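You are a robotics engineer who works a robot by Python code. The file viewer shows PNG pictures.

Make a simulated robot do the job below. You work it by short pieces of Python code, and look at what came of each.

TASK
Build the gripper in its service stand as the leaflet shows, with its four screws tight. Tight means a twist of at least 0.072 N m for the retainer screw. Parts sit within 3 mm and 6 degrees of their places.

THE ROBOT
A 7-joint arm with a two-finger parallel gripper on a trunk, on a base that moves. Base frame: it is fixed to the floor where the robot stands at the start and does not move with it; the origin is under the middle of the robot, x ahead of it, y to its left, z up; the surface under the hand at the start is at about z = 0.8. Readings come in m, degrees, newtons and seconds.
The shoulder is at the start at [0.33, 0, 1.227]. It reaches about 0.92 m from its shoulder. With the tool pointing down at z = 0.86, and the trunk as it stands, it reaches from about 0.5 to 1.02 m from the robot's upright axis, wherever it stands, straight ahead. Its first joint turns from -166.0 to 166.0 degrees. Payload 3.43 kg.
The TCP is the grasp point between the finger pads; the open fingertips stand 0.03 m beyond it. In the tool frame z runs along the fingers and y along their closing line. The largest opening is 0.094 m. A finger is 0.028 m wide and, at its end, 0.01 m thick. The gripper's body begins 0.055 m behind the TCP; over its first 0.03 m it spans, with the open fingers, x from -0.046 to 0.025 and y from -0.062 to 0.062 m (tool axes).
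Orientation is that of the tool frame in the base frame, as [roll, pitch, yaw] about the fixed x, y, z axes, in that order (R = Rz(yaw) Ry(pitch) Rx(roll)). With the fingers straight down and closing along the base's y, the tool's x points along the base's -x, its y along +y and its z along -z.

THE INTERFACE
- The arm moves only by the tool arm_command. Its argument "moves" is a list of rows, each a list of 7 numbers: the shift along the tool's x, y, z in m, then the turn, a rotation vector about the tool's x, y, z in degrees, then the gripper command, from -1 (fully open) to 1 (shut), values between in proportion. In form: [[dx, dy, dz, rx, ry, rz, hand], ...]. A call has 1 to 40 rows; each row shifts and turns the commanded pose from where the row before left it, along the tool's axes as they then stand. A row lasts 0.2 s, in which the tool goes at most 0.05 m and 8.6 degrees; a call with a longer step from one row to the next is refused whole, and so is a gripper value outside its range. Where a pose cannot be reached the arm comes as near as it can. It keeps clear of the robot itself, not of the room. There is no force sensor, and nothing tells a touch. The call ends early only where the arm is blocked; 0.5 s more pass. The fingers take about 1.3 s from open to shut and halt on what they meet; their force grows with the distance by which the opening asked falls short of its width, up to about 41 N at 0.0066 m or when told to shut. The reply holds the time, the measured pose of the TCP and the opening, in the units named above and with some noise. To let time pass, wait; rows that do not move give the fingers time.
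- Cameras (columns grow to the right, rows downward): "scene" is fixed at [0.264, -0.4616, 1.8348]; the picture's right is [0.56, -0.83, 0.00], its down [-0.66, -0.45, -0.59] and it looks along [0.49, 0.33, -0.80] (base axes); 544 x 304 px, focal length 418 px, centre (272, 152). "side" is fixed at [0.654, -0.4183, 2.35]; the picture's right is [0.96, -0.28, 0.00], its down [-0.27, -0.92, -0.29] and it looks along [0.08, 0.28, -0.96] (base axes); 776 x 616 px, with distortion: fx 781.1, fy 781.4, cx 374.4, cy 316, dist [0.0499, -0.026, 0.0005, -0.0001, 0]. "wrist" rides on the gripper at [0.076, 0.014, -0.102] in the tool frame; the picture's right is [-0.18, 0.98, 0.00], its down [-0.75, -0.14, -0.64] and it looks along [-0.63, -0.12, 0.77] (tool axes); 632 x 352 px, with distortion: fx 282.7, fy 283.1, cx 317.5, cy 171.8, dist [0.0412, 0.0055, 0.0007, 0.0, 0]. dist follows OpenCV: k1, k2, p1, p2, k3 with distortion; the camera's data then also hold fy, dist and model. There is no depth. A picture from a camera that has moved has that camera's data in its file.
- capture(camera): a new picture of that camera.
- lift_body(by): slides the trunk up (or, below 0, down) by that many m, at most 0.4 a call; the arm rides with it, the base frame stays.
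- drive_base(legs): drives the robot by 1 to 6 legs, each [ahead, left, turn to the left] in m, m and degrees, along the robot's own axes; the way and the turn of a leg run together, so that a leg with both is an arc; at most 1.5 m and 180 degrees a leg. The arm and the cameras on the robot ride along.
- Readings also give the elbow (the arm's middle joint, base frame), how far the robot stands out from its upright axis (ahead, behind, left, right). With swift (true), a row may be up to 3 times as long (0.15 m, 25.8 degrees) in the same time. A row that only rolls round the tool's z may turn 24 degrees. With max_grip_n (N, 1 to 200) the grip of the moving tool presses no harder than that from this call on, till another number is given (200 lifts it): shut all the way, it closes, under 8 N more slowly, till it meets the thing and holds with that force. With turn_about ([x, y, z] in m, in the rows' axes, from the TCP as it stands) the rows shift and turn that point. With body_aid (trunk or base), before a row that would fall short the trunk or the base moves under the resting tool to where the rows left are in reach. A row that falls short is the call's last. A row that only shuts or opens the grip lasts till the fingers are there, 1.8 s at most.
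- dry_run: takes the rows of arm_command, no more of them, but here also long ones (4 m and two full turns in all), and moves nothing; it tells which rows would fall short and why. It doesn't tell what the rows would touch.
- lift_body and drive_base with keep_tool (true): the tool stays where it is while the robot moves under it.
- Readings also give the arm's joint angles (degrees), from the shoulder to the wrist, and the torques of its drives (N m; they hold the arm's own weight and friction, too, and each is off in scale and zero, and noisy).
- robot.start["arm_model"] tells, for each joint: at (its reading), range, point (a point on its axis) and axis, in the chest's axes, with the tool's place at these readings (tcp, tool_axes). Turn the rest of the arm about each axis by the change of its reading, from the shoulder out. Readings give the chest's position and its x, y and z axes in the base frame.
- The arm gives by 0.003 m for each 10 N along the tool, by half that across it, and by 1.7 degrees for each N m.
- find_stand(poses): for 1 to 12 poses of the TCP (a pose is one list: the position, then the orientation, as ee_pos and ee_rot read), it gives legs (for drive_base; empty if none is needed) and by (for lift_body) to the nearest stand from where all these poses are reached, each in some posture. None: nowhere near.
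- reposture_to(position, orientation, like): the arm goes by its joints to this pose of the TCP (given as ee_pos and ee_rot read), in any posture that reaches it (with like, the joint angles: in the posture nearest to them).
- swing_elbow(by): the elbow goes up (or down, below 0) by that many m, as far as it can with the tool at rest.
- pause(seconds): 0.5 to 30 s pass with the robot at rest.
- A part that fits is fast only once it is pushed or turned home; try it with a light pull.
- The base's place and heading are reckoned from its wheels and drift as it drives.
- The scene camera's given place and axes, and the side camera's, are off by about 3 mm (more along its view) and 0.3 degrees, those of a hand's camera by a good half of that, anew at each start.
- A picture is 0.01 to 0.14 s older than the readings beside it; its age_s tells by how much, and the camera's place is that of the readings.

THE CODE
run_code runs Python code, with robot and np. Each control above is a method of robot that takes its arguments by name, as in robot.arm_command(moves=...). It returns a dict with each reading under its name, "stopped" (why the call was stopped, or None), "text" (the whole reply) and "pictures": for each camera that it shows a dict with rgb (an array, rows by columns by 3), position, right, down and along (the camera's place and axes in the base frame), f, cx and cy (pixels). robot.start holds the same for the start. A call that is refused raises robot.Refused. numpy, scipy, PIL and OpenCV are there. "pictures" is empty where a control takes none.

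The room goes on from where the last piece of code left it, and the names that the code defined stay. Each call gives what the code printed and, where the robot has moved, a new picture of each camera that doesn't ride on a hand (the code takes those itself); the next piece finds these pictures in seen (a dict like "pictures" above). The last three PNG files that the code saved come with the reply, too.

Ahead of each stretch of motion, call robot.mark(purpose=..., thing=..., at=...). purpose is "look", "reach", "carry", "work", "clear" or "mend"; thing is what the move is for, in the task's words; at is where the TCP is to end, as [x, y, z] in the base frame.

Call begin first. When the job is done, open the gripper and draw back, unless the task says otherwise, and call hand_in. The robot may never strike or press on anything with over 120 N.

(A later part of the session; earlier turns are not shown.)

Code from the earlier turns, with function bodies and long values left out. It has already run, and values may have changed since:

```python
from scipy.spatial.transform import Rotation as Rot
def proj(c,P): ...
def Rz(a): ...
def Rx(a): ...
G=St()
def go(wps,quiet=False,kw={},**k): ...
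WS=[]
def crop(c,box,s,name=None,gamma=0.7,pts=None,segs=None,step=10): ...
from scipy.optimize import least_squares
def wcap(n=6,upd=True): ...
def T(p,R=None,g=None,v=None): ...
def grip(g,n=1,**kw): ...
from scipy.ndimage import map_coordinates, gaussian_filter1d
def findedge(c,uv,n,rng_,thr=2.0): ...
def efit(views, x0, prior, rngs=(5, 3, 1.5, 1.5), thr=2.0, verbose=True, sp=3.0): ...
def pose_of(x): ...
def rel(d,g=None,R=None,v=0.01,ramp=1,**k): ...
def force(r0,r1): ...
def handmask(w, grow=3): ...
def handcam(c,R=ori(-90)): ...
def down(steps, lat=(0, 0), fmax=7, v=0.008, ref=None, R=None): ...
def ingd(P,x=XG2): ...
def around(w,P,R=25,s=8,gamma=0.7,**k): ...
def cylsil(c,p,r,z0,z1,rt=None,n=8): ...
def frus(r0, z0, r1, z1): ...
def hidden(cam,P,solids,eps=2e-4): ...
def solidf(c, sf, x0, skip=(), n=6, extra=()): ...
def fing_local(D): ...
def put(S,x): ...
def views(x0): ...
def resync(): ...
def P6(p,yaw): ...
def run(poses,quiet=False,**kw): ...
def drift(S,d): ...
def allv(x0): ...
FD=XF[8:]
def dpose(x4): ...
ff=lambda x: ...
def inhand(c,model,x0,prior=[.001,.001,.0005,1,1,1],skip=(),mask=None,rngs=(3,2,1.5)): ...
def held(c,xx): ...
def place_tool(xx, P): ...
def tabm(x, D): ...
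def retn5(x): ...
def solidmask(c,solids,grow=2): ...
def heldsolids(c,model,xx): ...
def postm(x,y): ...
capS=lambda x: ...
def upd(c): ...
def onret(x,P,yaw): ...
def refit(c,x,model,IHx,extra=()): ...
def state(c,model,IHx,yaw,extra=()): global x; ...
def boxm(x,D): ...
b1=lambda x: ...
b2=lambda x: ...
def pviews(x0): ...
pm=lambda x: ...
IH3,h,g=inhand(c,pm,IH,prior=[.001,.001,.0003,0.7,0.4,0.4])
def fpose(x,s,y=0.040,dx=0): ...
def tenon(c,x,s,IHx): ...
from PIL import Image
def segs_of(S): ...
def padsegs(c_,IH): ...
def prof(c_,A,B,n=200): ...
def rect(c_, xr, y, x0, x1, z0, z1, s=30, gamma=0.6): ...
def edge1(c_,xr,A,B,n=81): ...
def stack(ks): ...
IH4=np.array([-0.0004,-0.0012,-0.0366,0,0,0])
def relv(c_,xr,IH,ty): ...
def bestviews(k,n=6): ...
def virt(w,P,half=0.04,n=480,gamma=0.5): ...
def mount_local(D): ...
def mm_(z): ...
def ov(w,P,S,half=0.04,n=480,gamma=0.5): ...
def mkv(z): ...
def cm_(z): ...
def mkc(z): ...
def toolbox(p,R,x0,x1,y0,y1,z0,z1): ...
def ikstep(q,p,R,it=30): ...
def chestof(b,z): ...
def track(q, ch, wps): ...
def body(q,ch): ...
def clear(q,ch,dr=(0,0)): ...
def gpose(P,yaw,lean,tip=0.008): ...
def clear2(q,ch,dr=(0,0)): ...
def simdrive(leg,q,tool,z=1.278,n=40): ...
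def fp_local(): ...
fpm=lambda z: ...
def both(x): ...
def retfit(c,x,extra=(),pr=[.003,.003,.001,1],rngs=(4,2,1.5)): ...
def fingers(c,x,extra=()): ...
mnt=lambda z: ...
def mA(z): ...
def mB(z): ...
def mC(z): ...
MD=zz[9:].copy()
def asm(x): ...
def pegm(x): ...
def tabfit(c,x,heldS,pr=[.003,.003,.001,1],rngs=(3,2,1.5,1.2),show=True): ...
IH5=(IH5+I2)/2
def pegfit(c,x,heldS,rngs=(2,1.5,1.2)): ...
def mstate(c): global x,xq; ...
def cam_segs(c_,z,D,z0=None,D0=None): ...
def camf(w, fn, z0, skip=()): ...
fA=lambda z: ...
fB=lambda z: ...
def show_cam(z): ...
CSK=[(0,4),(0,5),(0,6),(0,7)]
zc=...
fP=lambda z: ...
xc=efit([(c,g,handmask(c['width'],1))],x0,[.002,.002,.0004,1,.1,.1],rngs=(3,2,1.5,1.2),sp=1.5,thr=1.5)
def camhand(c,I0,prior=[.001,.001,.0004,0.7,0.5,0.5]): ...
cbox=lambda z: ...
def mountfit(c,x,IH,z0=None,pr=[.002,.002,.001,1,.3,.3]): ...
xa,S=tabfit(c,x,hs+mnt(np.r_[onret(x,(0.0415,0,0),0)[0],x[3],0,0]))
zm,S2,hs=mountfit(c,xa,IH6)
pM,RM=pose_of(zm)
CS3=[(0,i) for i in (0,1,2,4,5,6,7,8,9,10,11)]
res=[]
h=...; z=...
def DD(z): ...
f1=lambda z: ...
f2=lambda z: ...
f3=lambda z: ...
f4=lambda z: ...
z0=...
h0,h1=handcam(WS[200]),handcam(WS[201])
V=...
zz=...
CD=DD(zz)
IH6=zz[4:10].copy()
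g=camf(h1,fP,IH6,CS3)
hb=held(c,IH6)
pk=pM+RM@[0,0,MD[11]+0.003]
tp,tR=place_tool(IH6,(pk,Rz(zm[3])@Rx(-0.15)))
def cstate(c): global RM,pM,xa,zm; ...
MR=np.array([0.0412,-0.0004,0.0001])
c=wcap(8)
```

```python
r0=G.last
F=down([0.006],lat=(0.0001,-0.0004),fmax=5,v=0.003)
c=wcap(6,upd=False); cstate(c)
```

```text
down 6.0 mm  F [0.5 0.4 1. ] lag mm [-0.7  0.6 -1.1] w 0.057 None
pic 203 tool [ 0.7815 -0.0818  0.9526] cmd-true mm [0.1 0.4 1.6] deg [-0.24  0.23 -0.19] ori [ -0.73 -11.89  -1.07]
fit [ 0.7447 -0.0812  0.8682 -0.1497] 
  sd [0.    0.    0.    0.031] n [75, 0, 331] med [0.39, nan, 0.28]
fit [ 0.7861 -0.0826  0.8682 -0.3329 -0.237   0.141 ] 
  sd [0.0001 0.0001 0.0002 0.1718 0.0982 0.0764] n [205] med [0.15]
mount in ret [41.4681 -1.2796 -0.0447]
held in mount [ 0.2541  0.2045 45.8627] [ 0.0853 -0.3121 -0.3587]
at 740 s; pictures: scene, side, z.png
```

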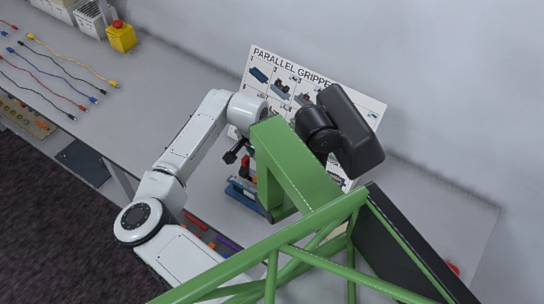

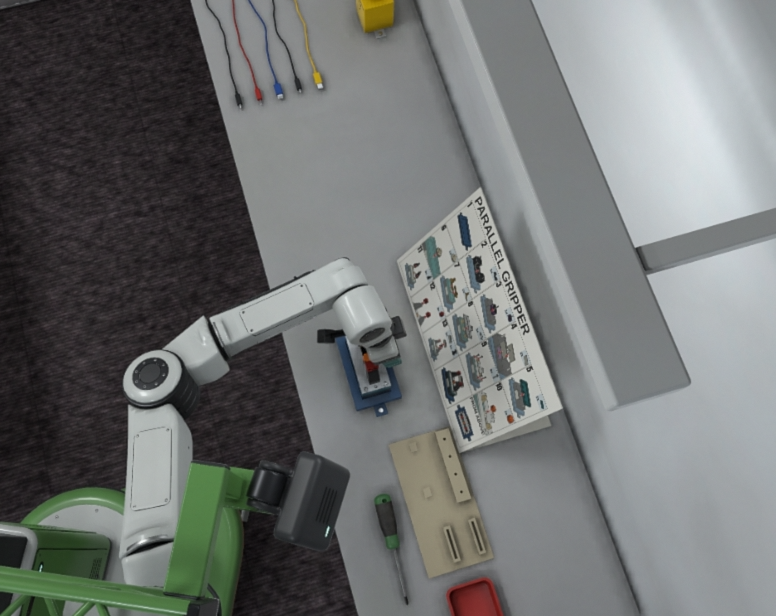

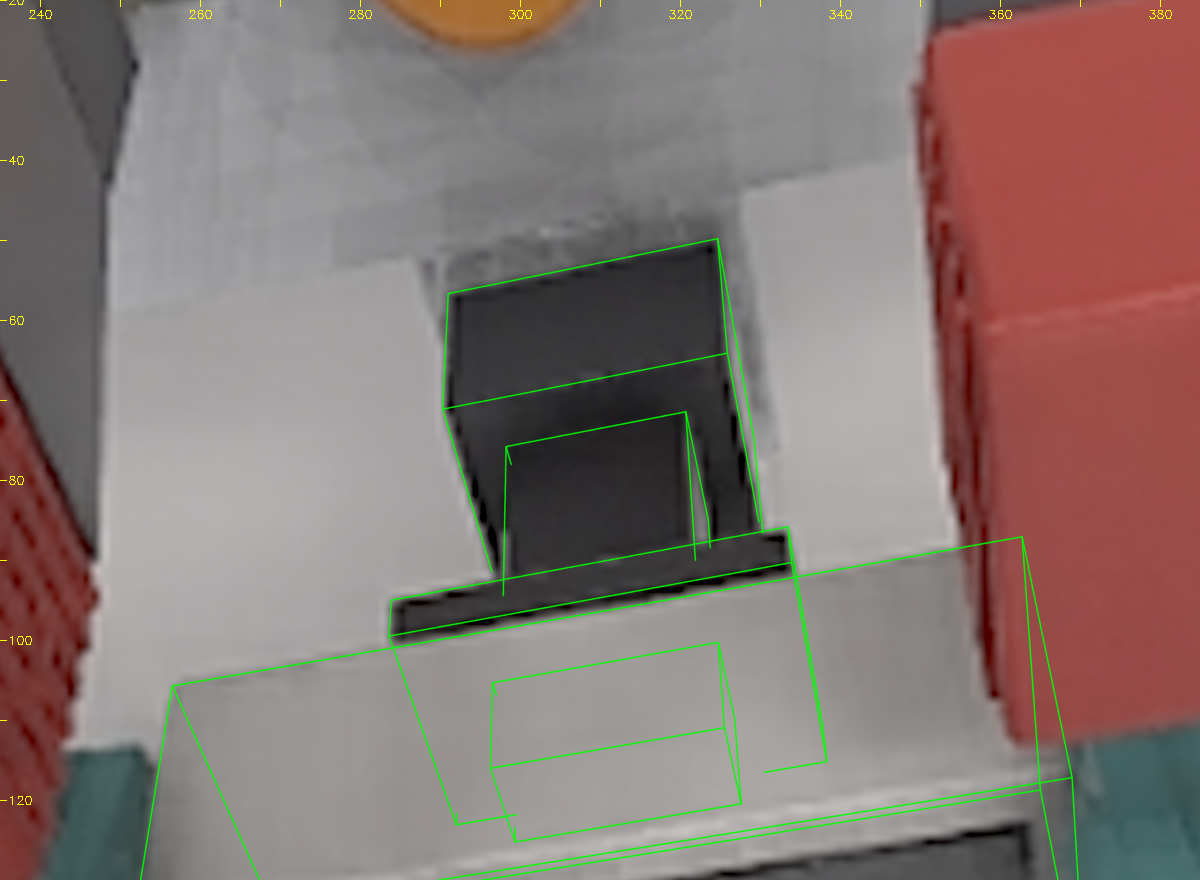

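```python
robot.mark(purpose='work',thing='camera',at=[0.7815,-0.0818,0.9487])
r0=G.last
r=go([(G.p+[0,0,-0.0112],None,None,0.007)],ramp=1,quiet=True); print(force(r0,r))
c=wcap(6,upd=False); cstate(c); zs=c['tool'][0][2]; a=crop(c,(235,20,385,130),5,gamma=0.55)
r=go([(np.r_[G.p[:2],zs+0.0036],None,None,0.015)],ramp=1,quiet=True); print(force(r0,r))
c=wcap(6,upd=False); cstate(c); b=crop(c,(235,20,385,130),5,gamma=0.55)
Image.fromarray(np.hstack([a,b])).save('z.png')
```

```text
[-0.7 -2.9 11.7]
pic 204 tool [ 0.7819 -0.081   0.9501] cmd-true mm [-0.4 -0.4 -7.1] deg [-0.43  0.35 -0.18] ori [ -0.55 -12.01  -1.1 ]
fit [ 0.7459 -0.0808  0.8687 -0.3016] 
  sd [0.     0.     0.     0.0344] n [124, 0, 271] med [0.44, nan, 0.43]
fit [ 0.787  -0.0816  0.8688 -0.3843 -0.327   0.2577] 
  sd [0.0001 0.0001 0.0002 0.1912 0.128  0.0874] n [164] med [0.15]
mount in ret [41.1448 -0.5907  0.072 ]
held in mount [-0.1036  0.0343 42.7182] [ 0.3634 -0.5451 -0.3139]
[ 0.1 -0.5 -0.6]
pic 205 tool [ 0.7817 -0.0808  0.9543] cmd-true mm [-0.2 -0.7 -0.6] deg [-0.41  0.29 -0.19] ori [ -0.56 -11.94  -1.09]
fit [ 0.7449 -0.0801  0.8693 -0.1697] 
  sd [0.    0.    0.    0.031] n [89, 0, 321] med [0.65, nan, 0.23]
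fit [ 0.7857 -0.0815  0.8696 -0.4415 -0.288   0.4107] 
  sd [0.0001 0.0001 0.0002 0.2142 0.1099 0.086 ] n [166] med [0.43]
mount in ret [40.7871 -1.2487  0.2503]
held in mount [ 0.8073  0.1851 46.1437] [ 0.3087 -0.6342 -0.2498]
at 742 s; pictures: scene, side, z.png
```

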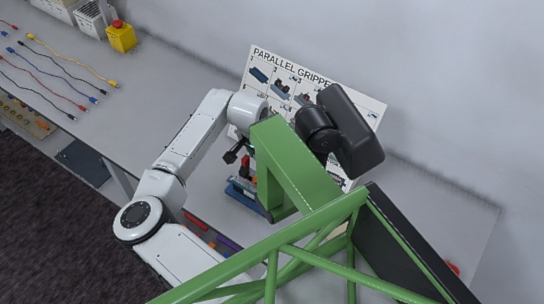

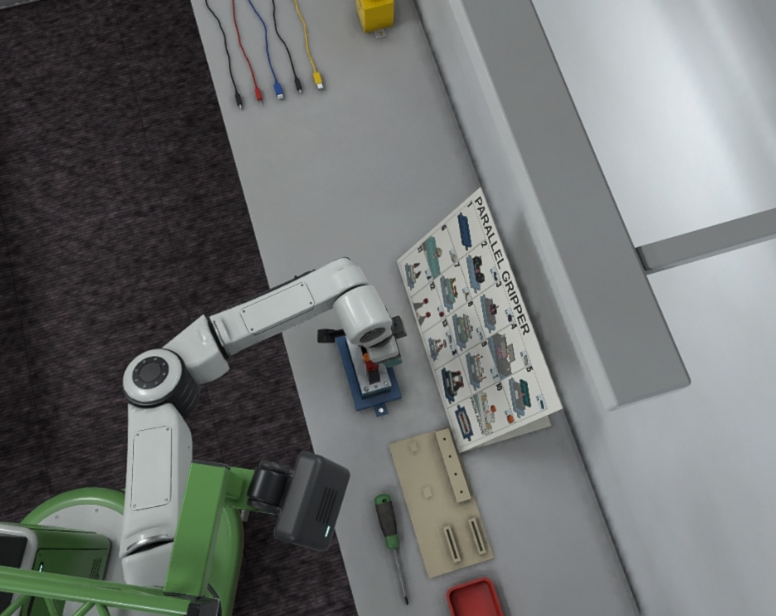

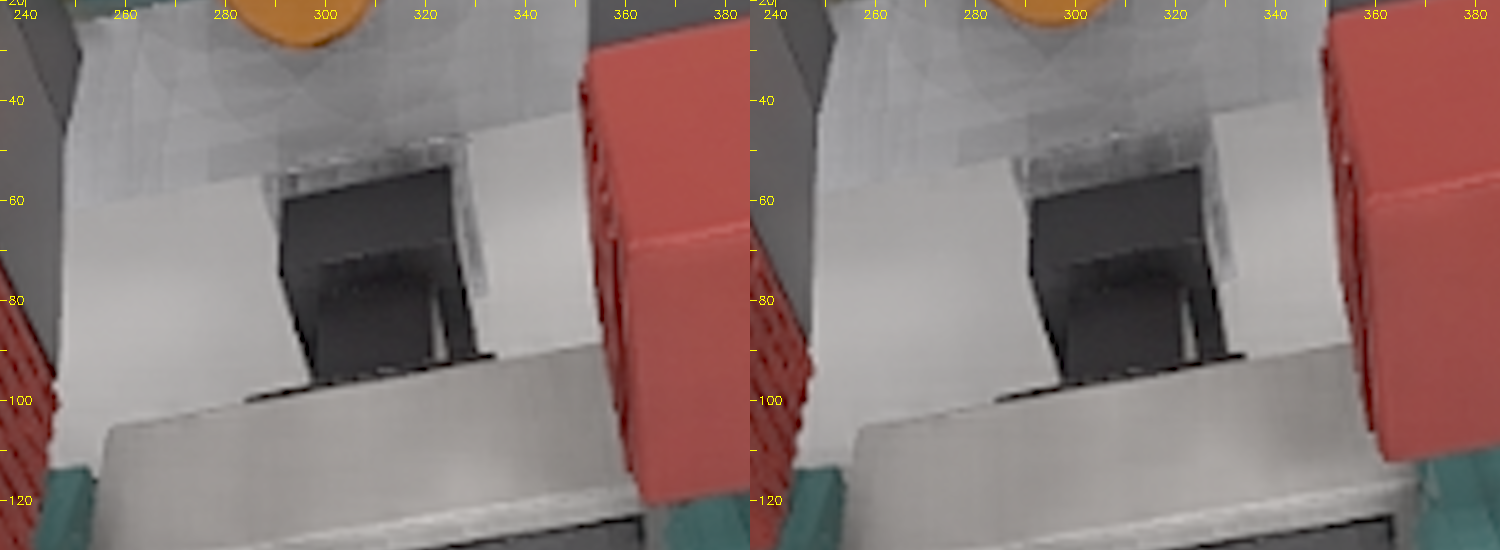

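```python
robot.mark(purpose='mend',thing='camera mount',at=[0.7815,-0.0812,0.950])
zn=G.p[2]-0.0034
r=go([(np.r_[G.p[:2],zn-0.0088],None,None,0.007)],ramp=1,quiet=True); print(force(r0,r))
c=wcap(8,upd=False); cstate(c); zs=c['tool'][0][2]; a=crop(c,(235,20,385,130),5,gamma=0.55); cP=c
r=go([(np.r_[G.p[:2],zn+0.0008],None,None,0.006)],ramp=1.5,quiet=True); print(force(r0,r))
c=wcap(8,upd=False); cstate(c); b=crop(c,(235,20,385,130),5,gamma=0.55)
Image.fromarray(np.hstack([a,b])).save('z.png')
```

```text
[-0.2 -1.9 15.4]
pic 206 tool [ 0.7817 -0.0812  0.9504] cmd-true mm [-0.2 -0.3 -9. ] deg [-0.29  0.51 -0.16] ori [ -0.68 -12.17  -1.11]
fit [ 0.7463 -0.0803  0.8696 -0.0819] 
  sd [0.     0.     0.     0.0329] n [88, 0, 315] med [0.68, nan, 0.31]
fit [ 0.7868 -0.0818  0.8695 -0.253  -0.3029  0.2257] 
  sd [0.0001 0.0001 0.0002 0.1987 0.1303 0.0946] n [155] med [0.15]
mount in ret [40.5374 -1.5318 -0.0099]
held in mount [ 0.0419  0.0837 42.3575] [ 0.2056 -0.678  -0.4735]
[-0.1  0.3 -1.8]
pic 207 tool [ 0.7816 -0.0809  0.9506] cmd-true mm [-0.1 -0.6  0.5] deg [-0.05  0.07 -0.08] ori [ -0.94 -11.73  -1.16]
fit [ 0.745  -0.0801  0.8695 -0.2358] 
  sd [0.     0.     0.     0.0307] n [87, 0, 334] med [0.34, nan, 0.25]
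fit [ 0.7862 -0.0818  0.8696 -0.2996 -0.3485  0.2876] 
  sd [0.0001 0.0001 0.0002 0.1904 0.1268 0.0863] n [161] med [0.14]
mount in ret [41.2789 -1.5659  0.0856]
held in mount [ 0.1438  0.1775 42.4621] [ 0.0027 -0.2936 -0.5013]
at 744 s; pictures: scene, side, z.png
```

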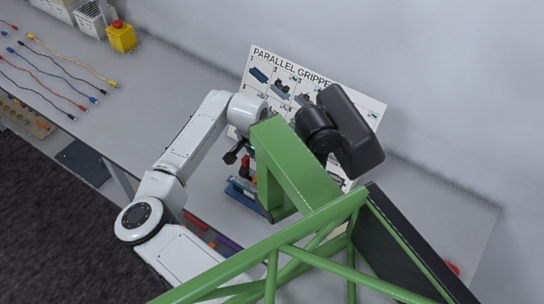

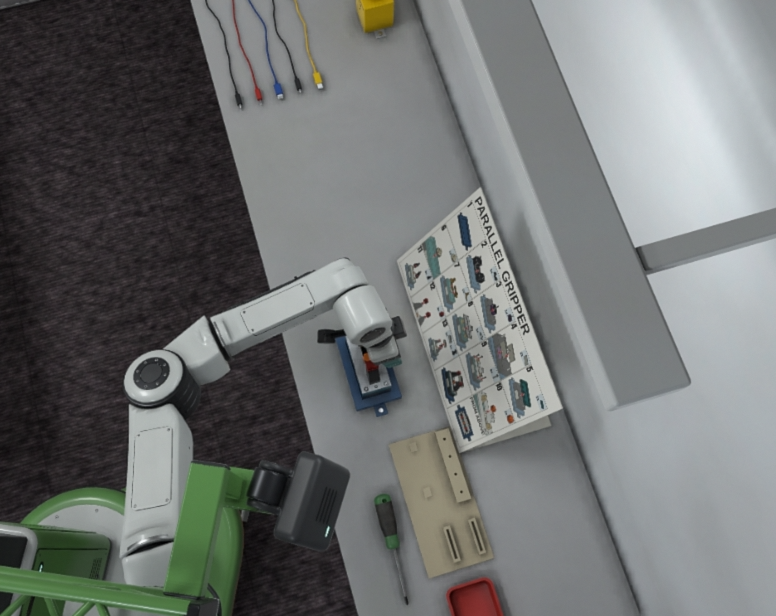

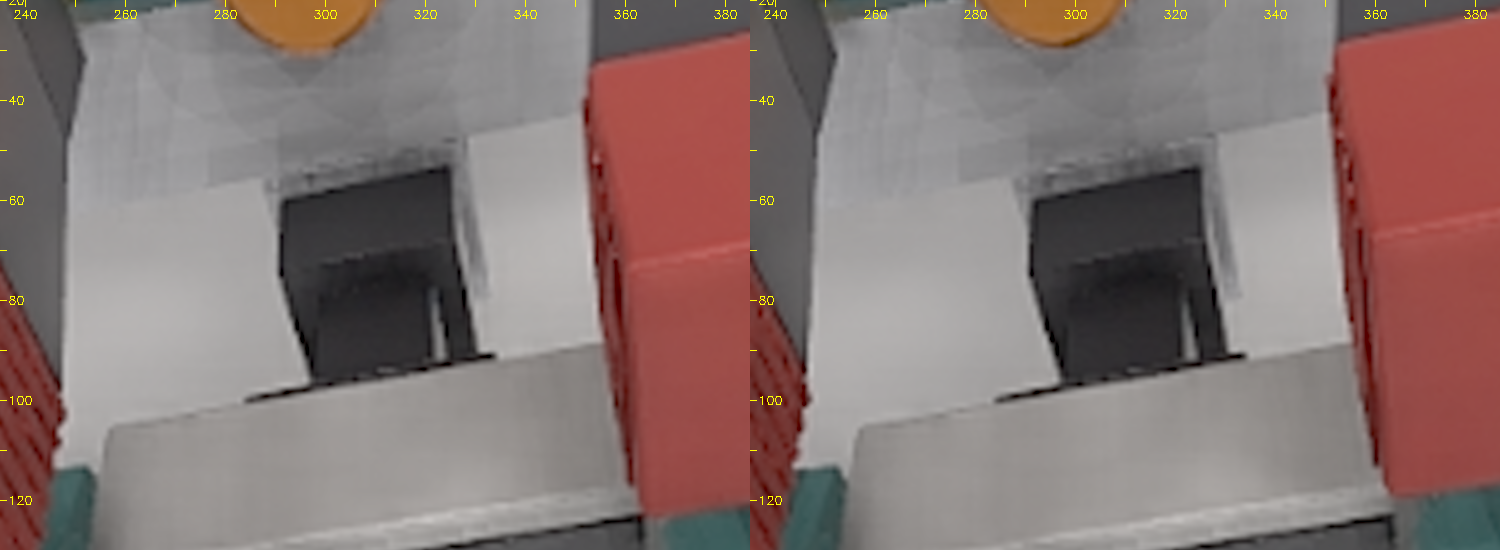

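```python
r=rel([0,0,0.0008],v=0.003,quiet=True); print(force(r0,r))
c=wcap(8,upd=False); cstate(c); d=crop(c,(235,20,385,130),5,gamma=0.55)
Image.fromarray(np.hstack([b,d])).save('z.png')
```

```text
[ 0.1  0.9 -1.8]
pic 208 tool [ 0.7823 -0.0803  0.9518] cmd-true mm [-0.8 -1.2  0.1] deg [-0.08  0.02 -0.12] ori [ -0.9  -11.68  -1.12]
fit [ 0.7458 -0.0799  0.8688 -0.1147] 
  sd [0.     0.     0.     0.0311] n [96, 0, 289] med [0.41, nan, 0.28]
fit [ 0.7878 -0.0815  0.8692 -0.3681 -0.4156  0.3792] 
  sd [0.0001 0.0001 0.0002 0.1983 0.1221 0.0882] n [163] med [0.2]
mount in ret [42.0027 -1.5092  0.3859]
held in mount [-0.8353  0.3343 44.0354] [ 0.104  -0.3385 -0.3945]
at 745 s; pictures: scene, side, z.png
```

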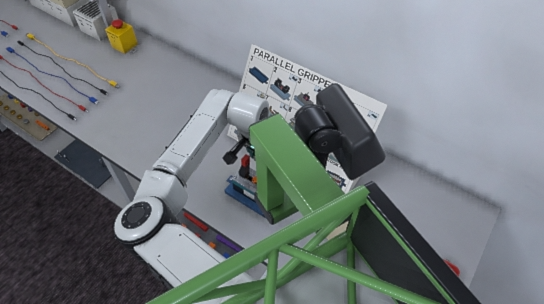

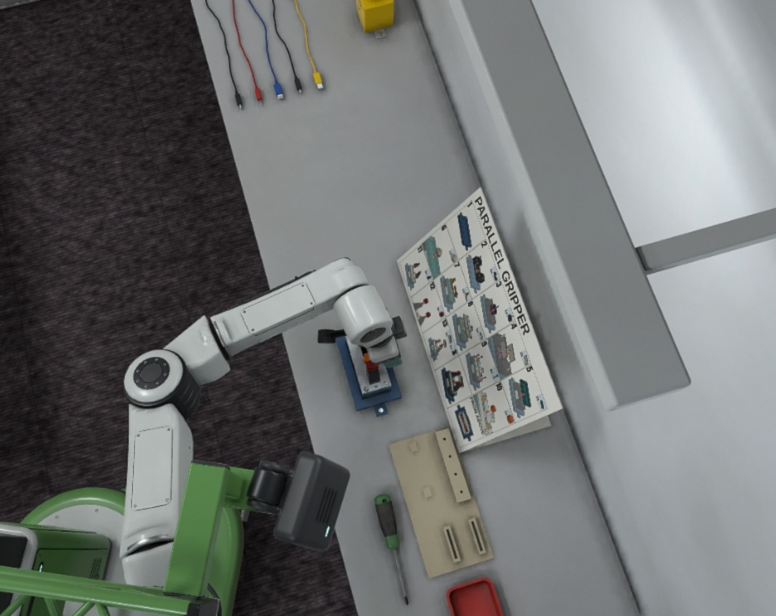

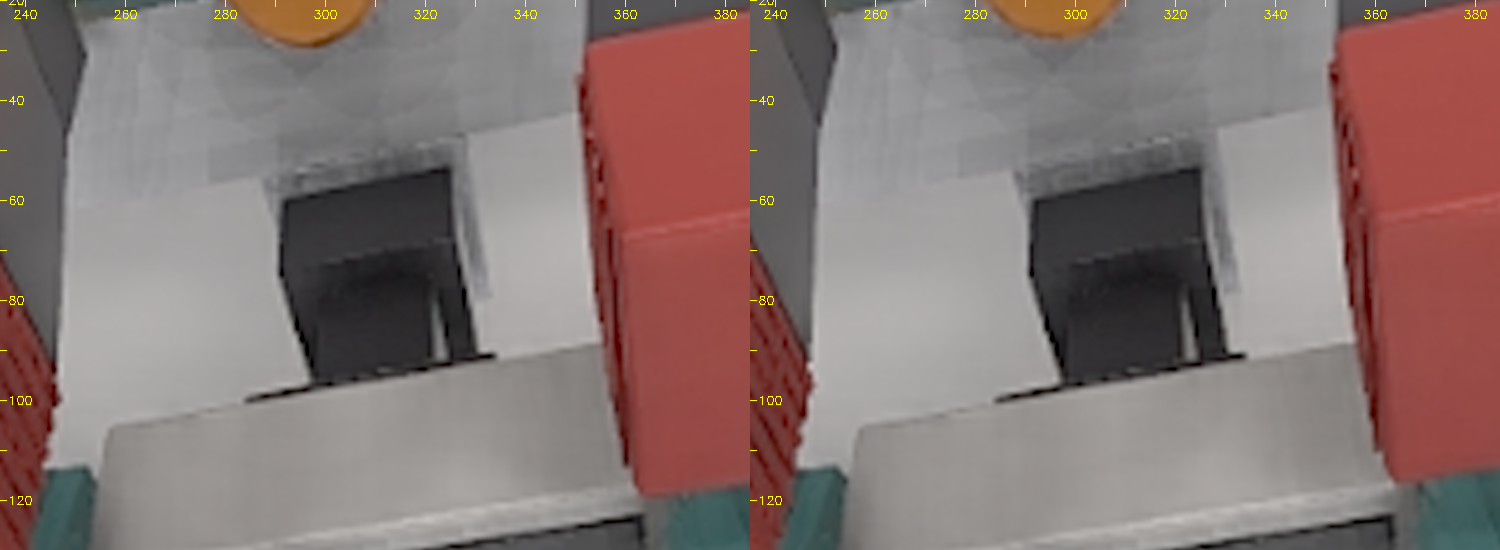

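```python
def gap(c_):
    # row of the retainer's edge beside the tab, and of the mount's lower front edge
    img=np.asarray(c_['rgb'],float); out=[]
    for us,vf,rg in ((np.arange(262,284,2),lambda u:60.3-(u-250)*0.165,6),(np.arange(332,348,2),lambda u:60.3-(u-250)*0.175,6),(np.arange(296,322,2),lambda u:59.8-(u-291)*0.195,2)):
        uv=np.stack([us,vf(us)],1).astype(float); n=np.tile([0,1.],(len(us),1)); e,ok=findedge(c_,uv,n,rg,0.8); out.append(np.median((e-uv)[ok,1]))
    return np.round(out,2)
for k in range(204,209): print(k,gap(WS[k]),np.round((WS[k]['cmd'][0][2]-zn)*1000,1))
def gap2(c_):
    out=[]
    for us,vf,rg in ((np.arange(262,282,2),lambda u:75.8-(u-280)*0.165,8),(np.arange(334,350,2),lambda u:66.2-(u-334)*0.175,8)):
        uv=np.stack([us,vf(us)],1).astype(float); n=np.tile([0,1.],(len(us),1)); e,ok=findedge(c_,uv,n,rg,0.8); out.append(np.median((e-uv)[ok,1]))
    return np.round(out,2)
for k in (195,196,197): print(k,gap2(WS[k]))
```

```text
204 [ 0.8  -0.25 -0.38] -7.3
205 [-2.43 -3.8  -0.28] 3.4
206 [ 1.69  0.51 -0.37] -8.8
207 [ 1.22  0.21 -0.32] 0.8
208 [-0.22 -1.3  -0.31] 1.6
195 [-7.35 -7.26]
196 [-0.16  0.31]
197 [-0.54  0.2 ]
at 745 s; pictures: none, as the robot has not moved
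```

```python
robot.mark(purpose='work',thing='camera mount',at=[0.7815,-0.0812,0.950])
for dz in (-0.0008,-0.0022,-0.0045,-0.0095):
    r=go([(np.r_[G.p[:2],zn+dz],None,None,0.004)],ramp=1,quiet=True)
    c=wcap(6,upd=False); print(dz,force(r0,r),gap(c))
Image.fromarray(crop(c,(235,20,385,130),6,gamma=0.55)).save('z.png')
```

```text
pic 209 tool [ 0.7815 -0.0804  0.9508] cmd-true mm [ 0.1 -1.1 -1.3] deg [ 0.04  0.   -0.09] ori [ -1.02 -11.67  -1.14]
-0.0008 [-0.5  0.8 -1.4] [ 0.48 -0.53 -0.35]
pic 210 tool [ 0.7815 -0.0804  0.9507] cmd-true mm [ 0.  -1.1 -2.6] deg [ 0.05  0.07 -0.09] ori [ -1.04 -11.73  -1.14]
-0.0022 [-0.6 -1.1  4. ] [ 0.49 -0.52 -0.37]
pic 211 tool [ 0.7816 -0.0804  0.9506] cmd-true mm [-0.  -1.1 -4.8] deg [ 0.05  0.11 -0.08] ori [ -1.04 -11.78  -1.15]
-0.0045 [-0.5 -0.7  6.6] [ 0.54 -0.52 -0.37]
pic 212 tool [ 0.782  -0.0803  0.9493] cmd-true mm [-0.4 -1.1 -8.5] deg [-0.12  0.46 -0.21] ori [ -0.85 -12.13  -1.05]
-0.0095 [-0.5 -0.7 16.6] [ 0.89 -0.35 -0.38]
at 747 s; pictures: scene, side, z.png
```

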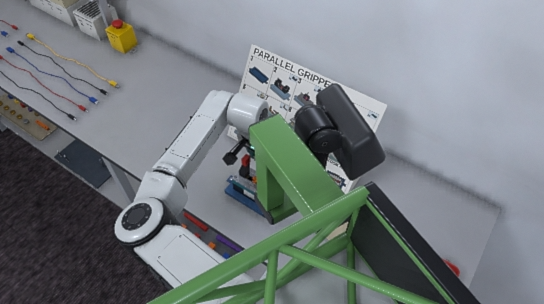

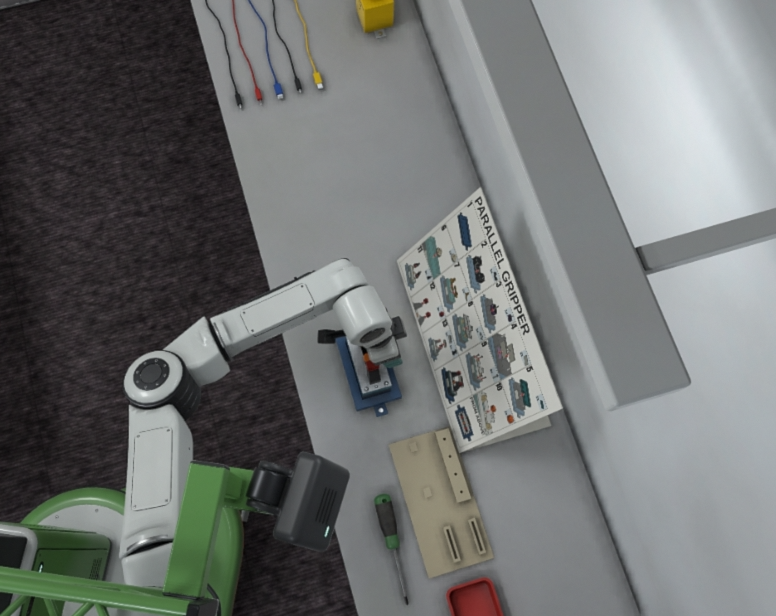

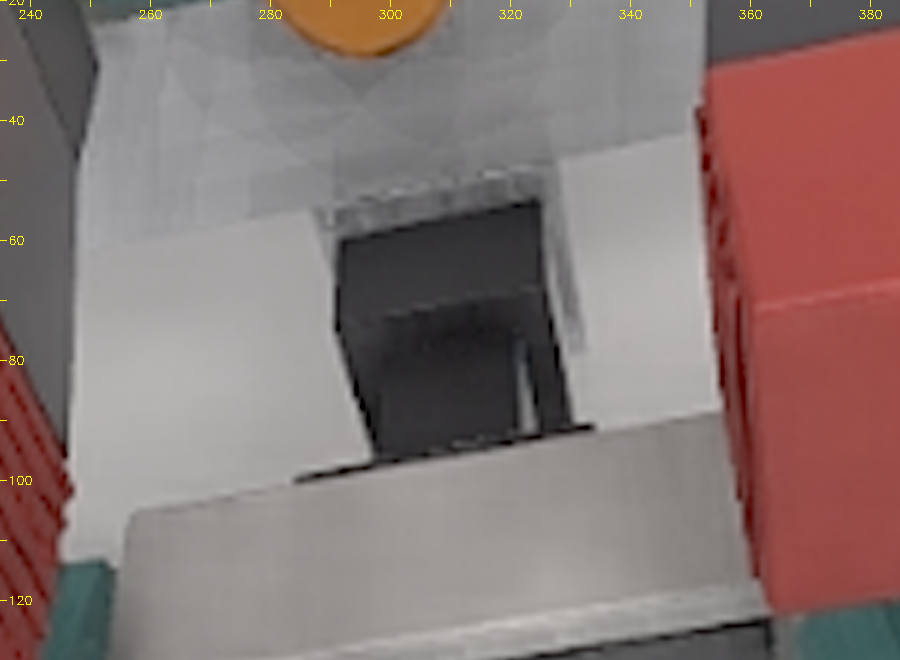

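```python
for dz in (0.0010,0.0020):
    r=go([(np.r_[G.p[:2],zn+dz],None,None,0.006)],ramp=1.5,quiet=True)
    c=wcap(8,upd=False); gp_=gap(c); print(dz,force(r0,r),gp_)
    if gp_[:2].mean()<-0.6: break
Image.fromarray(crop(c,(235,20,385,130),6,gamma=0.55)).save('z.png')
```

```text
pic 213 tool [ 0.7818 -0.0813  0.9515] cmd-true mm [-0.3 -0.1 -0.3] deg [-0.15 -0.05 -0.14] ori [ -0.83 -11.61  -1.11]
0.001 [ 0.3  1.3 -2.4] [-0.2  -1.37 -0.29]
at 748 s; pictures: scene, side, z.png
```

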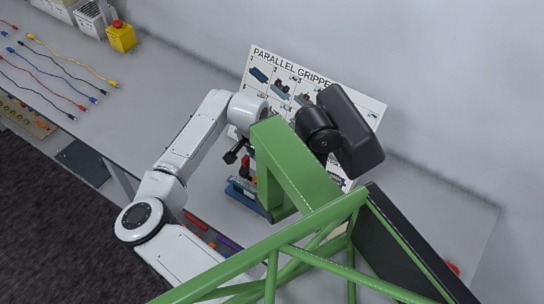

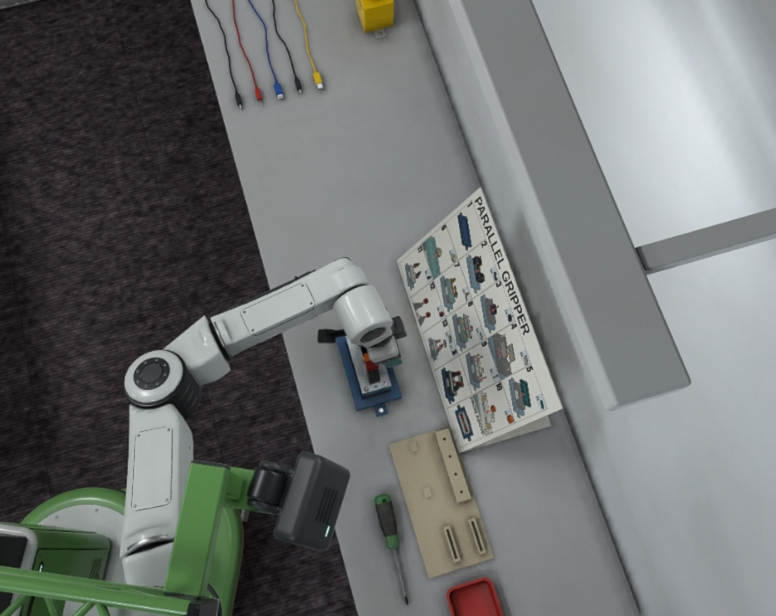

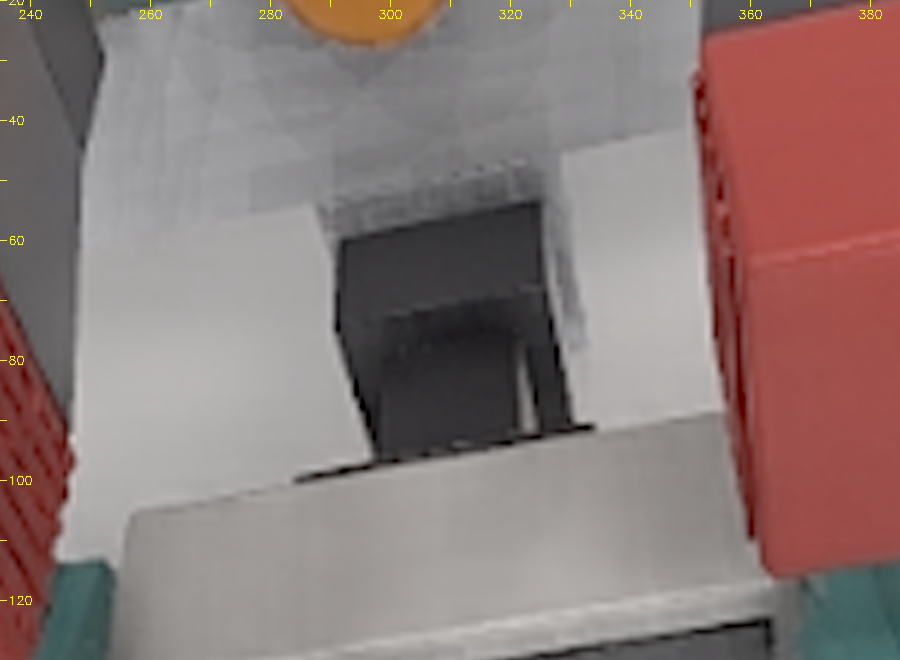

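```python
def edgepts(h,S,mk,sp=1.5,rg=2.5,thr=1.5):
    P=[];Dn=[]
    for A,B in S:
        L=np.linalg.norm(np.diff(proj(h,[A,B]),axis=0)); m=max(1,min(int(L/sp),80)); t=((np.arange(m)+.5)/m)[:,None]; P.append(A*(1-t)+B*t); Dn.append(np.tile(B-A,(m,1)))
    P=np.concatenate(P);Dn=np.concatenate(Dn); uv=proj(h,P); d=proj(h,P+Dn*1e-3)-uv; d/=np.linalg.norm(d,axis=1,keepdims=True); n=np.stack([-d[:,1],d[:,0]],1)
    e,ok=findedge(h,uv,n,rg,thr); ok&=(uv[:,0]>3)&(uv[:,0]<628)&(uv[:,1]>3)&(uv[:,1]<348); ii=np.clip(uv,0,[631,351]).astype(int); ok&=mk[ii[:,1],ii[:,0]]>0
    return P[ok],n[ok],e[ok]
def track6(kref,ks,xr,hs_fn,mount_in_hand):
    w=WS[kref]; hs=hs_fn(w); hm=handmask(w['width'],1)*solidmask(w,hs,3)
    P1,n1,e1=edgepts(w,retn5(xr),hm*solidmask(w,asm(xr),3)*solidmask(w,capS(xr),2))
    P2_,n2,e2=edgepts(w,cylsil(w,xr[:3]+[0,0,0.0042],0.009,0,0.0107),hm)
    P3,n3,e3=edgepts(w,solidf(w,asm,xr)(xr),hm,thr=3)
    P=np.concatenate([P1,P2_,P3]);n=np.concatenate([n1,n2,n3]);e=np.concatenate([e1,e2,e3]); bias=((e-proj(w,P))*n).sum(1)
    o=onret(xr,(0.0412,0,0),0)[0]; print(len(P1),len(P2_),len(P3))
    for k in ks:
        w2=dict(w); w2['rgb']=WS[k]['rgb']; z=np.zeros(6); z[2]=(w['tool'][0]-WS[k]['tool'][0])[2]*1000
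        F_=lambda z:proj(w,(P-o)@Rot.from_rotvec(z[3:],degrees=True).as_matrix().T+o+z[:3]/1000)+n*bias[:,None]
        for rg in (4,2.5,1.5,1.2):
            ee,ok=findedge(w2,F_(z),n,rg,1.5)
            s=least_squares(lambda z:((F_(z)-ee)*n).sum(1)[ok],z,loss='soft_l1',f_scale=0.15); z=s.x
        print(k,'cmd dz %.1f'%((WS[k]['cmd'][0][2]-w['cmd'][0][2])*1000),'mount rel. tab mm',np.round(-z[:3],2),'deg',np.round(-z[3:],2),'med %.2f'%np.median(np.abs(s.fun)))
c9=WS[209]; cstate(c9)
track6(209,range(204,214),xa,lambda w:heldsolids(w,cbox,IH6)+mnt(zm),None)
xr,_=tabfit(WS[196],np.array([0.7444,-0.0814,0.8691,-0.8]),heldsolids(WS[196],mnt,IH5))
track6(196,(196,197),xr,lambda w:heldsolids(w,mnt,IH5),None)
```

```text
fit [ 0.7443 -0.0795  0.8698 -0.1681] 
  sd [0.     0.     0.     0.0307] n [86, 0, 344] med [0.33, nan, 0.3]
fit [ 0.7859 -0.0814  0.8699 -0.2616 -0.349   0.3057] 
  sd [0.0001 0.0001 0.0002 0.192  0.1271 0.0869] n [167] med [0.15]
mount in ret [41.6449 -1.7991  0.1082]
held in mount [ 0.2291  0.1954 42.3593] [-0.0827 -0.252  -0.5303]
93 43 648
204 cmd dz -6.5 mount rel. tab mm [-0.07  0.25 -0.15] deg [ 0.16 -0.59 -0.05] med 0.12
205 cmd dz 4.2 mount rel. tab mm [0.05 0.41 3.83] deg [ 0.19 -0.25 -0.03] med 0.11
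206 cmd dz -8.0 mount rel. tab mm [-0.4   0.11 -0.18] deg [ 0.1  -1.04 -0.04] med 0.11
207 cmd dz 1.6 mount rel. tab mm [-0.4   0.06  0.02] deg [-0.04 -0.07 -0.05] med 0.10
208 cmd dz 2.4 mount rel. tab mm [-0.19 -0.03  1.24] deg [ 0.07 -0.02  0.01] med 0.09
209 cmd dz 0.0 mount rel. tab mm [ 0. -0.  0.] deg [-0. -0.  0.] med 0.00
210 cmd dz -1.4 mount rel. tab mm [ 0.1   0.02 -0.2 ] deg [-0.02 -0.05 -0.  ] med 0.05
211 cmd dz -3.7 mount rel. tab mm [ 0.16  0.07 -0.25] deg [-0.04 -0.2  -0.01] med 0.07
212 cmd dz -8.7 mount rel. tab mm [ 0.19  0.1  -0.35] deg [ 0.02 -0.98 -0.06] med 0.08
213 cmd dz 1.8 mount rel. tab mm [-0.26 -0.03  1.4 ] deg [ 0.02 -0.01 -0.06] med 0.10
fit [ 0.744  -0.0809  0.8694 -0.9742] 
  sd [0.     0.     0.     0.0262] n [136, 0, 352] med [0.57, nan, 0.27]
131 74 905
196 cmd dz 0.0 mount rel. tab mm [ 0.  0. -0.] deg [ 0. -0. -0.] med 0.00
197 cmd dz 7.2 mount rel. tab mm [0.01 0.01 0.  ] deg [ 0.04  0.42 -0.  ] med 0.07
at 748 s; pictures: z.png
```

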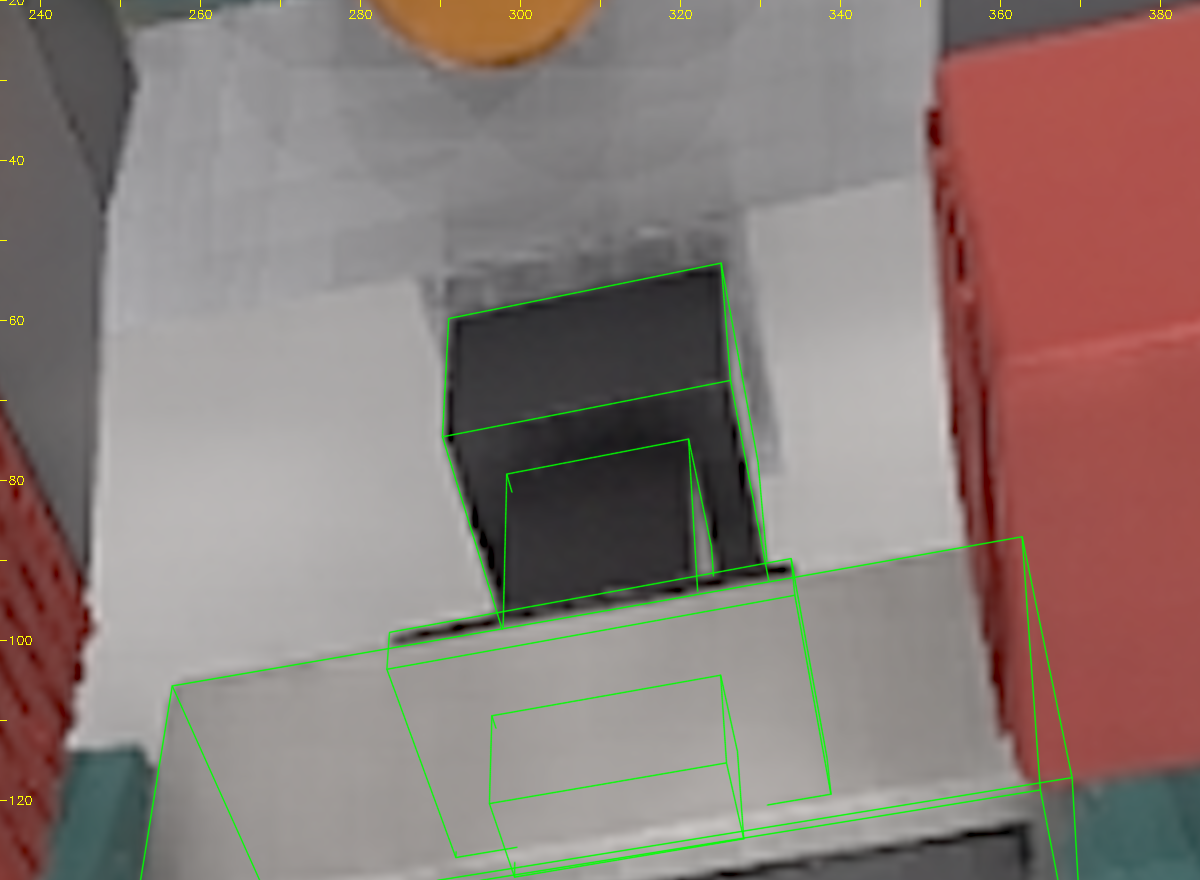

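```python
def track6p(kref,ks,s,IH):
    w=WS[kref]; xr=refit(w,np.array([0.7425,-0.0783,0.8688,-0.5 if s<0 else -0.85]),pm,IH,()); hs=heldsolids(w,pm,IH); hm=handmask(w['width'],1)*solidmask(w,hs,3)
    fs=lambda x:ff(np.r_[fpose(x,1),0,0])[:2]+ff(np.r_[fpose(x,-1),0,0])[:2]
    A=[edgepts(w,retn5(xr),hm*solidmask(w,fs(xr),3)*solidmask(w,capS(xr),2)),edgepts(w,cylsil(w,xr[:3]+[0,0,0.0042],0.009,0,0.0107),hm*solidmask(w,fs(xr),2))]
    P,n,e=[np.concatenate([a[i] for a in A]) for i in range(3)]; bias=((e-proj(w,P))*n).sum(1); o=onret(xr,(0,s*0.031,0.063),0)[0]
    B=edgepts(w,solidf(w,lambda x:ff(np.r_[fpose(x,s),0,0])[:2],xr)(xr),hm,thr=2)
    for k in ks:
        w2=dict(w); w2['rgb']=WS[k]['rgb']; z=np.zeros(6); z[2]=(w['tool'][0]-WS[k]['tool'][0])[2]*1000
        F_=lambda z:proj(w,(P-o)@Rot.from_rotvec(z[3:],degrees=True).as_matrix().T+o+z[:3]/1000)+n*bias[:,None]
        for rg in (4,2.5,1.5,1.2):
            ee,ok=findedge(w2,F_(z),n,rg,1.5)
            sl=least_squares(lambda z:np.r_[((F_(z)-ee)*n).sum(1)[ok],z[3:]*0.3],z,loss='soft_l1',f_scale=0.15); z=sl.x
        print(k,'cmd dz %.1f'%((WS[k]['cmd'][0][2]-w['cmd'][0][2])*1000),'read dz %.1f'%((WS[k]['tool'][0][2]-w['tool'][0][2])*1000),'pad rel. seat mm',np.round(-z[:3],2),'deg',np.round(-z[3:],2),'med %.2f'%np.median(np.abs(sl.fun)))
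track6p(170,range(169,177),-1,IH3)
track6p(185,(185,186),1,IH4)
Image.fromarray(np.hstack([crop(WS[k],(285,92,335,122),8,gamma=0.5) for k in (170,174,175,176)])).save('z.png')
```

```text
fit [ 0.7428 -0.0785  0.8688 -0.4601] 
  sd [0.     0.0001 0.0002 0.0658] n [173, 56] med [0.13, 0.28]
169 cmd dz 9.5 read dz 3.0 pad rel. seat mm [ 0.85 -0.25  2.81] deg [-0.01  0.52 -0.14] med 0.07
170 cmd dz 0.0 read dz 0.0 pad rel. seat mm [-0. -0. -0.] deg [ 0. -0.  0.] med 0.00
171 cmd dz 9.6 read dz 2.9 pad rel. seat mm [-0.39 -0.77  2.77] deg [ 0.09  0.2  -0.09] med 0.10
172 cmd dz -5.4 read dz -0.2 pad rel. seat mm [-0.13 -0.49 -0.13] deg [-0.21 -0.05 -0.06] med 0.05
173 cmd dz 8.8 read dz 2.7 pad rel. seat mm [-0.86 -0.75  2.7 ] deg [ 0.02  0.18 -0.1 ] med 0.08
174 cmd dz -9.4 read dz -0.7 pad rel. seat mm [-0.44 -0.88 -0.12] deg [ 0.09 -0.03 -0.09] med 0.07
175 cmd dz 7.3 read dz 1.4 pad rel. seat mm [-0.   -0.05  0.39] deg [ 0.01  0.18 -0.06] med 0.06
176 cmd dz 8.6 read dz 2.6 pad rel. seat mm [-0.78  0.12  2.72] deg [ 0.1   0.1  -0.08] med 0.09
fit [ 0.7429 -0.078   0.8691 -0.9342] 
  sd [0.0001 0.0001 0.0002 0.0642] n [219, 0] med [0.18, nan]
185 cmd dz 0.0 read dz 0.0 pad rel. seat mm [ 0. -0. -0.] deg [ 0. -0.  0.] med 0.00
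186 cmd dz 11.2 read dz 1.9 pad rel. seat mm [0.57 0.38 1.83] deg [ 0.1  -0.08  0.  ] med 0.06
at 748 s; pictures: z.png
```

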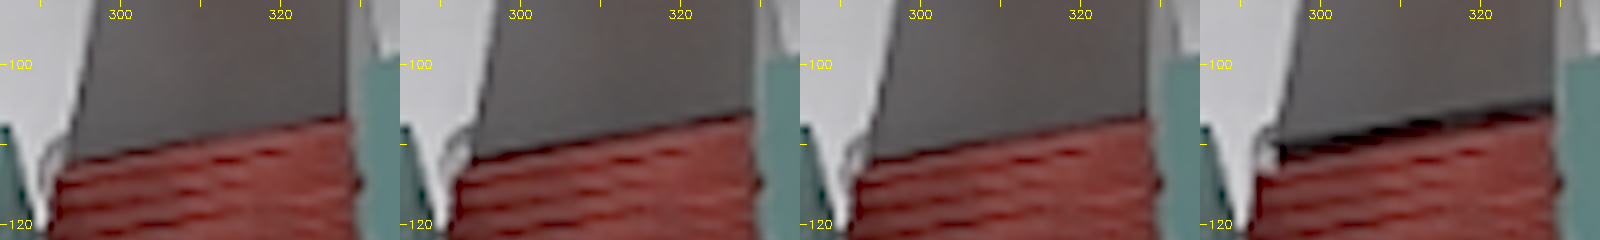

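```python
def rel2d(kref,k,box):
    u0,v0,u1,v1=box; A=np.asarray(WS[kref]['rgb'],np.float32).mean(2); B=np.asarray(WS[k]['rgb'],np.float32).mean(2)
    U,V=np.meshgrid(np.arange(u0,u1),np.arange(v0,v1)); a=A[V,U].ravel()
    def res(z):
        b=map_coordinates(B,[V+z[1],U+z[0]],order=3,prefilter=True).ravel(); M=np.c_[b,np.ones_like(b)]; return M@np.linalg.lstsq(M,a,rcond=None)[0]-a
    return np.round(least_squares(res,[0.01,0.01],diff_step=None,x_scale=1,method='lm').x,2)
def fedge(k):
    w=WS[k]; out=[]
    # left side of the black finger just under the pad, its kink line, the pad's lower edge
    vs=np.arange(96,108,1.5); uv=np.stack([296.3-(vs-96)*0.22,vs],1); e,ok=findedge(w,uv,np.tile([1.,0],(len(vs),1)),2.5,1); out.append(np.median((e-uv)[ok,0]))
    return out
for k in range(169,177):
    w=WS[k]; xr=refit(w,np.array([0.7425,-0.0783,0.8688,-0.5]),pm,IH3,()) if False else None
    h=handcam(w); x0=np.r_[0.0002,-0.0011-0.009,-0.0363-0.0619,180,0,0]
    g=solidf(h,lambda z:ff(z)[:2],x0); mk=handmask(w['width'],1)*solidmask(h,pm(IH3),2)
    z=efit([(h,g,mk)],x0,[.001,.001,.002,0.5,0.7,0.7],rngs=(4,2.5,1.5,1.2),sp=1.2,verbose=False); p,R=pose_of(z)
    print(k,'finger shoulder rel. pad base mm',np.round((p+R@[0,FD[7],FD[3]]-IH3[:3])*1000,2),np.round(z[3:],2),np.round(fedge(k),2))
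Image.fromarray(np.vstack([np.hstack([crop(WS[k],(280,55,340,122),6,gamma=0.5) for k in ks_]) for ks_ in ((169,170,171,172),(173,174,175,176))])).save('z.png')
```

```text
169 finger shoulder rel. pad base mm [-0.24  2.03  1.77] [180.15  -0.09  -0.03] [-1.09]
170 finger shoulder rel. pad base mm [-0.06  1.34  3.88] [180.09  -0.33  -0.11] [-0.31]
171 finger shoulder rel. pad base mm [0.4  2.19 1.94] [180.13  -0.25   0.04] [-0.07]
172 finger shoulder rel. pad base mm [-0.03  1.87  4.08] [180.37  -0.31  -0.1 ] [-0.62]
173 finger shoulder rel. pad base mm [0.53 2.22 1.98] [180.24  -0.14   0.26] [0.18]
174 finger shoulder rel. pad base mm [0.41 1.87 4.02] [180.31  -0.24  -0.26] [0.04]
175 finger shoulder rel. pad base mm [-0.08  1.45  3.48] [180.24  -0.11   0.13] [-0.24]
176 finger shoulder rel. pad base mm [0.51 1.78 1.79] [180.07  -0.1    0.2 ] [0.42]
at 748 s; pictures: z.png
```

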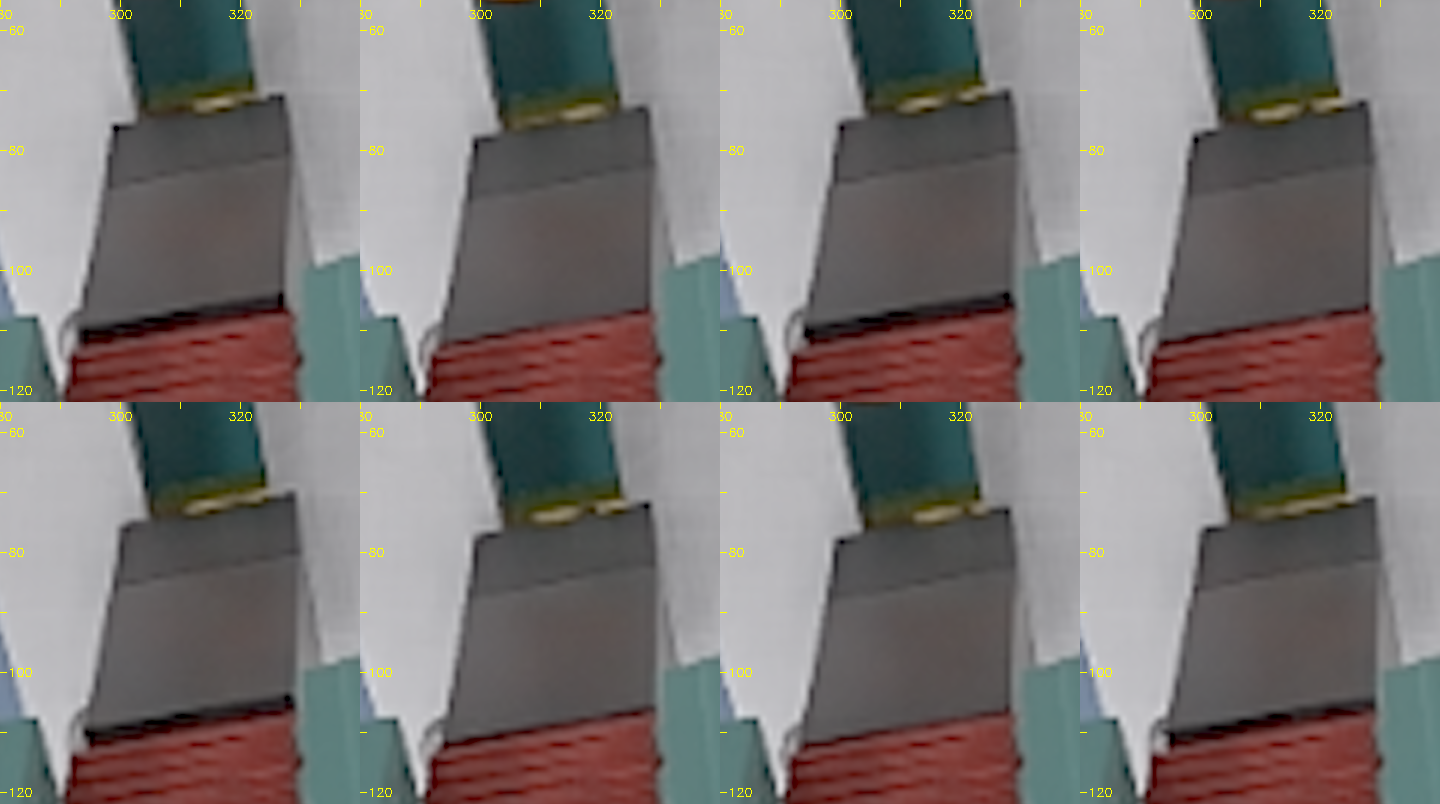

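```python
robot.mark(purpose='work',thing='camera mount',at=[0.7815,-0.0812,0.950])
r=go([(np.r_[G.p[:2],zn-0.008],None,None,0.006)],ramp=1,quiet=True); print(force(r0,r))
r=go([(np.r_[G.p[:2],zn-0.0012],None,None,0.008)],ramp=1,quiet=True); print(force(r0,r))
r=grip(1,n=2,max_grip_n=1.1)
c=wcap(6,upd=False); kA=len(WS)-1; print(gap(c))
r=go([(np.r_[G.p[:2],zn+0.003],None,None,0.002)],ramp=1,quiet=True); print(force(r0,r),r['width'])
c=wcap(6,upd=False); print(gap(c))
Image.fromarray(np.hstack([crop(WS[k],(235,20,385,170),5,gamma=0.55) for k in (kA,kA+1)])).save('z.png')
```

```text
[ 0.5  0.5 11.8]
[-0.7  0.8  0.7]
t 750.5 pos [ 0.7812 -0.0815  0.9511] err mm [-0.3 -0.   2. ] rot err [0.28 0.07 0.31] w 0.0576 stop None
   q [-115.1, 70.9, 86.8, 81.5, -73.4, -78.8, 10.4] tq [0.99, 14.98, -7.97, 4.22, -0.8, 0.02, 0.13]
pic 214 tool [ 0.7814 -0.0804  0.9505] cmd-true mm [ 0.1 -1.  -1.4] deg [-0.33  0.03 -0.28] ori [ -0.64 -11.69  -0.99]
[ 1.74  0.36 -0.09]
[-0.   0.4 -1.7] 0.0576
pic 215 tool [ 0.7817 -0.0812  0.9532] cmd-true mm [-0.2 -0.2  0.1] deg [-0.28 -0.06 -0.22] ori [ -0.69 -11.6   -1.04]
[-1.3  -2.68  0.06]
at 752 s; pictures: scene, side, z.png
```

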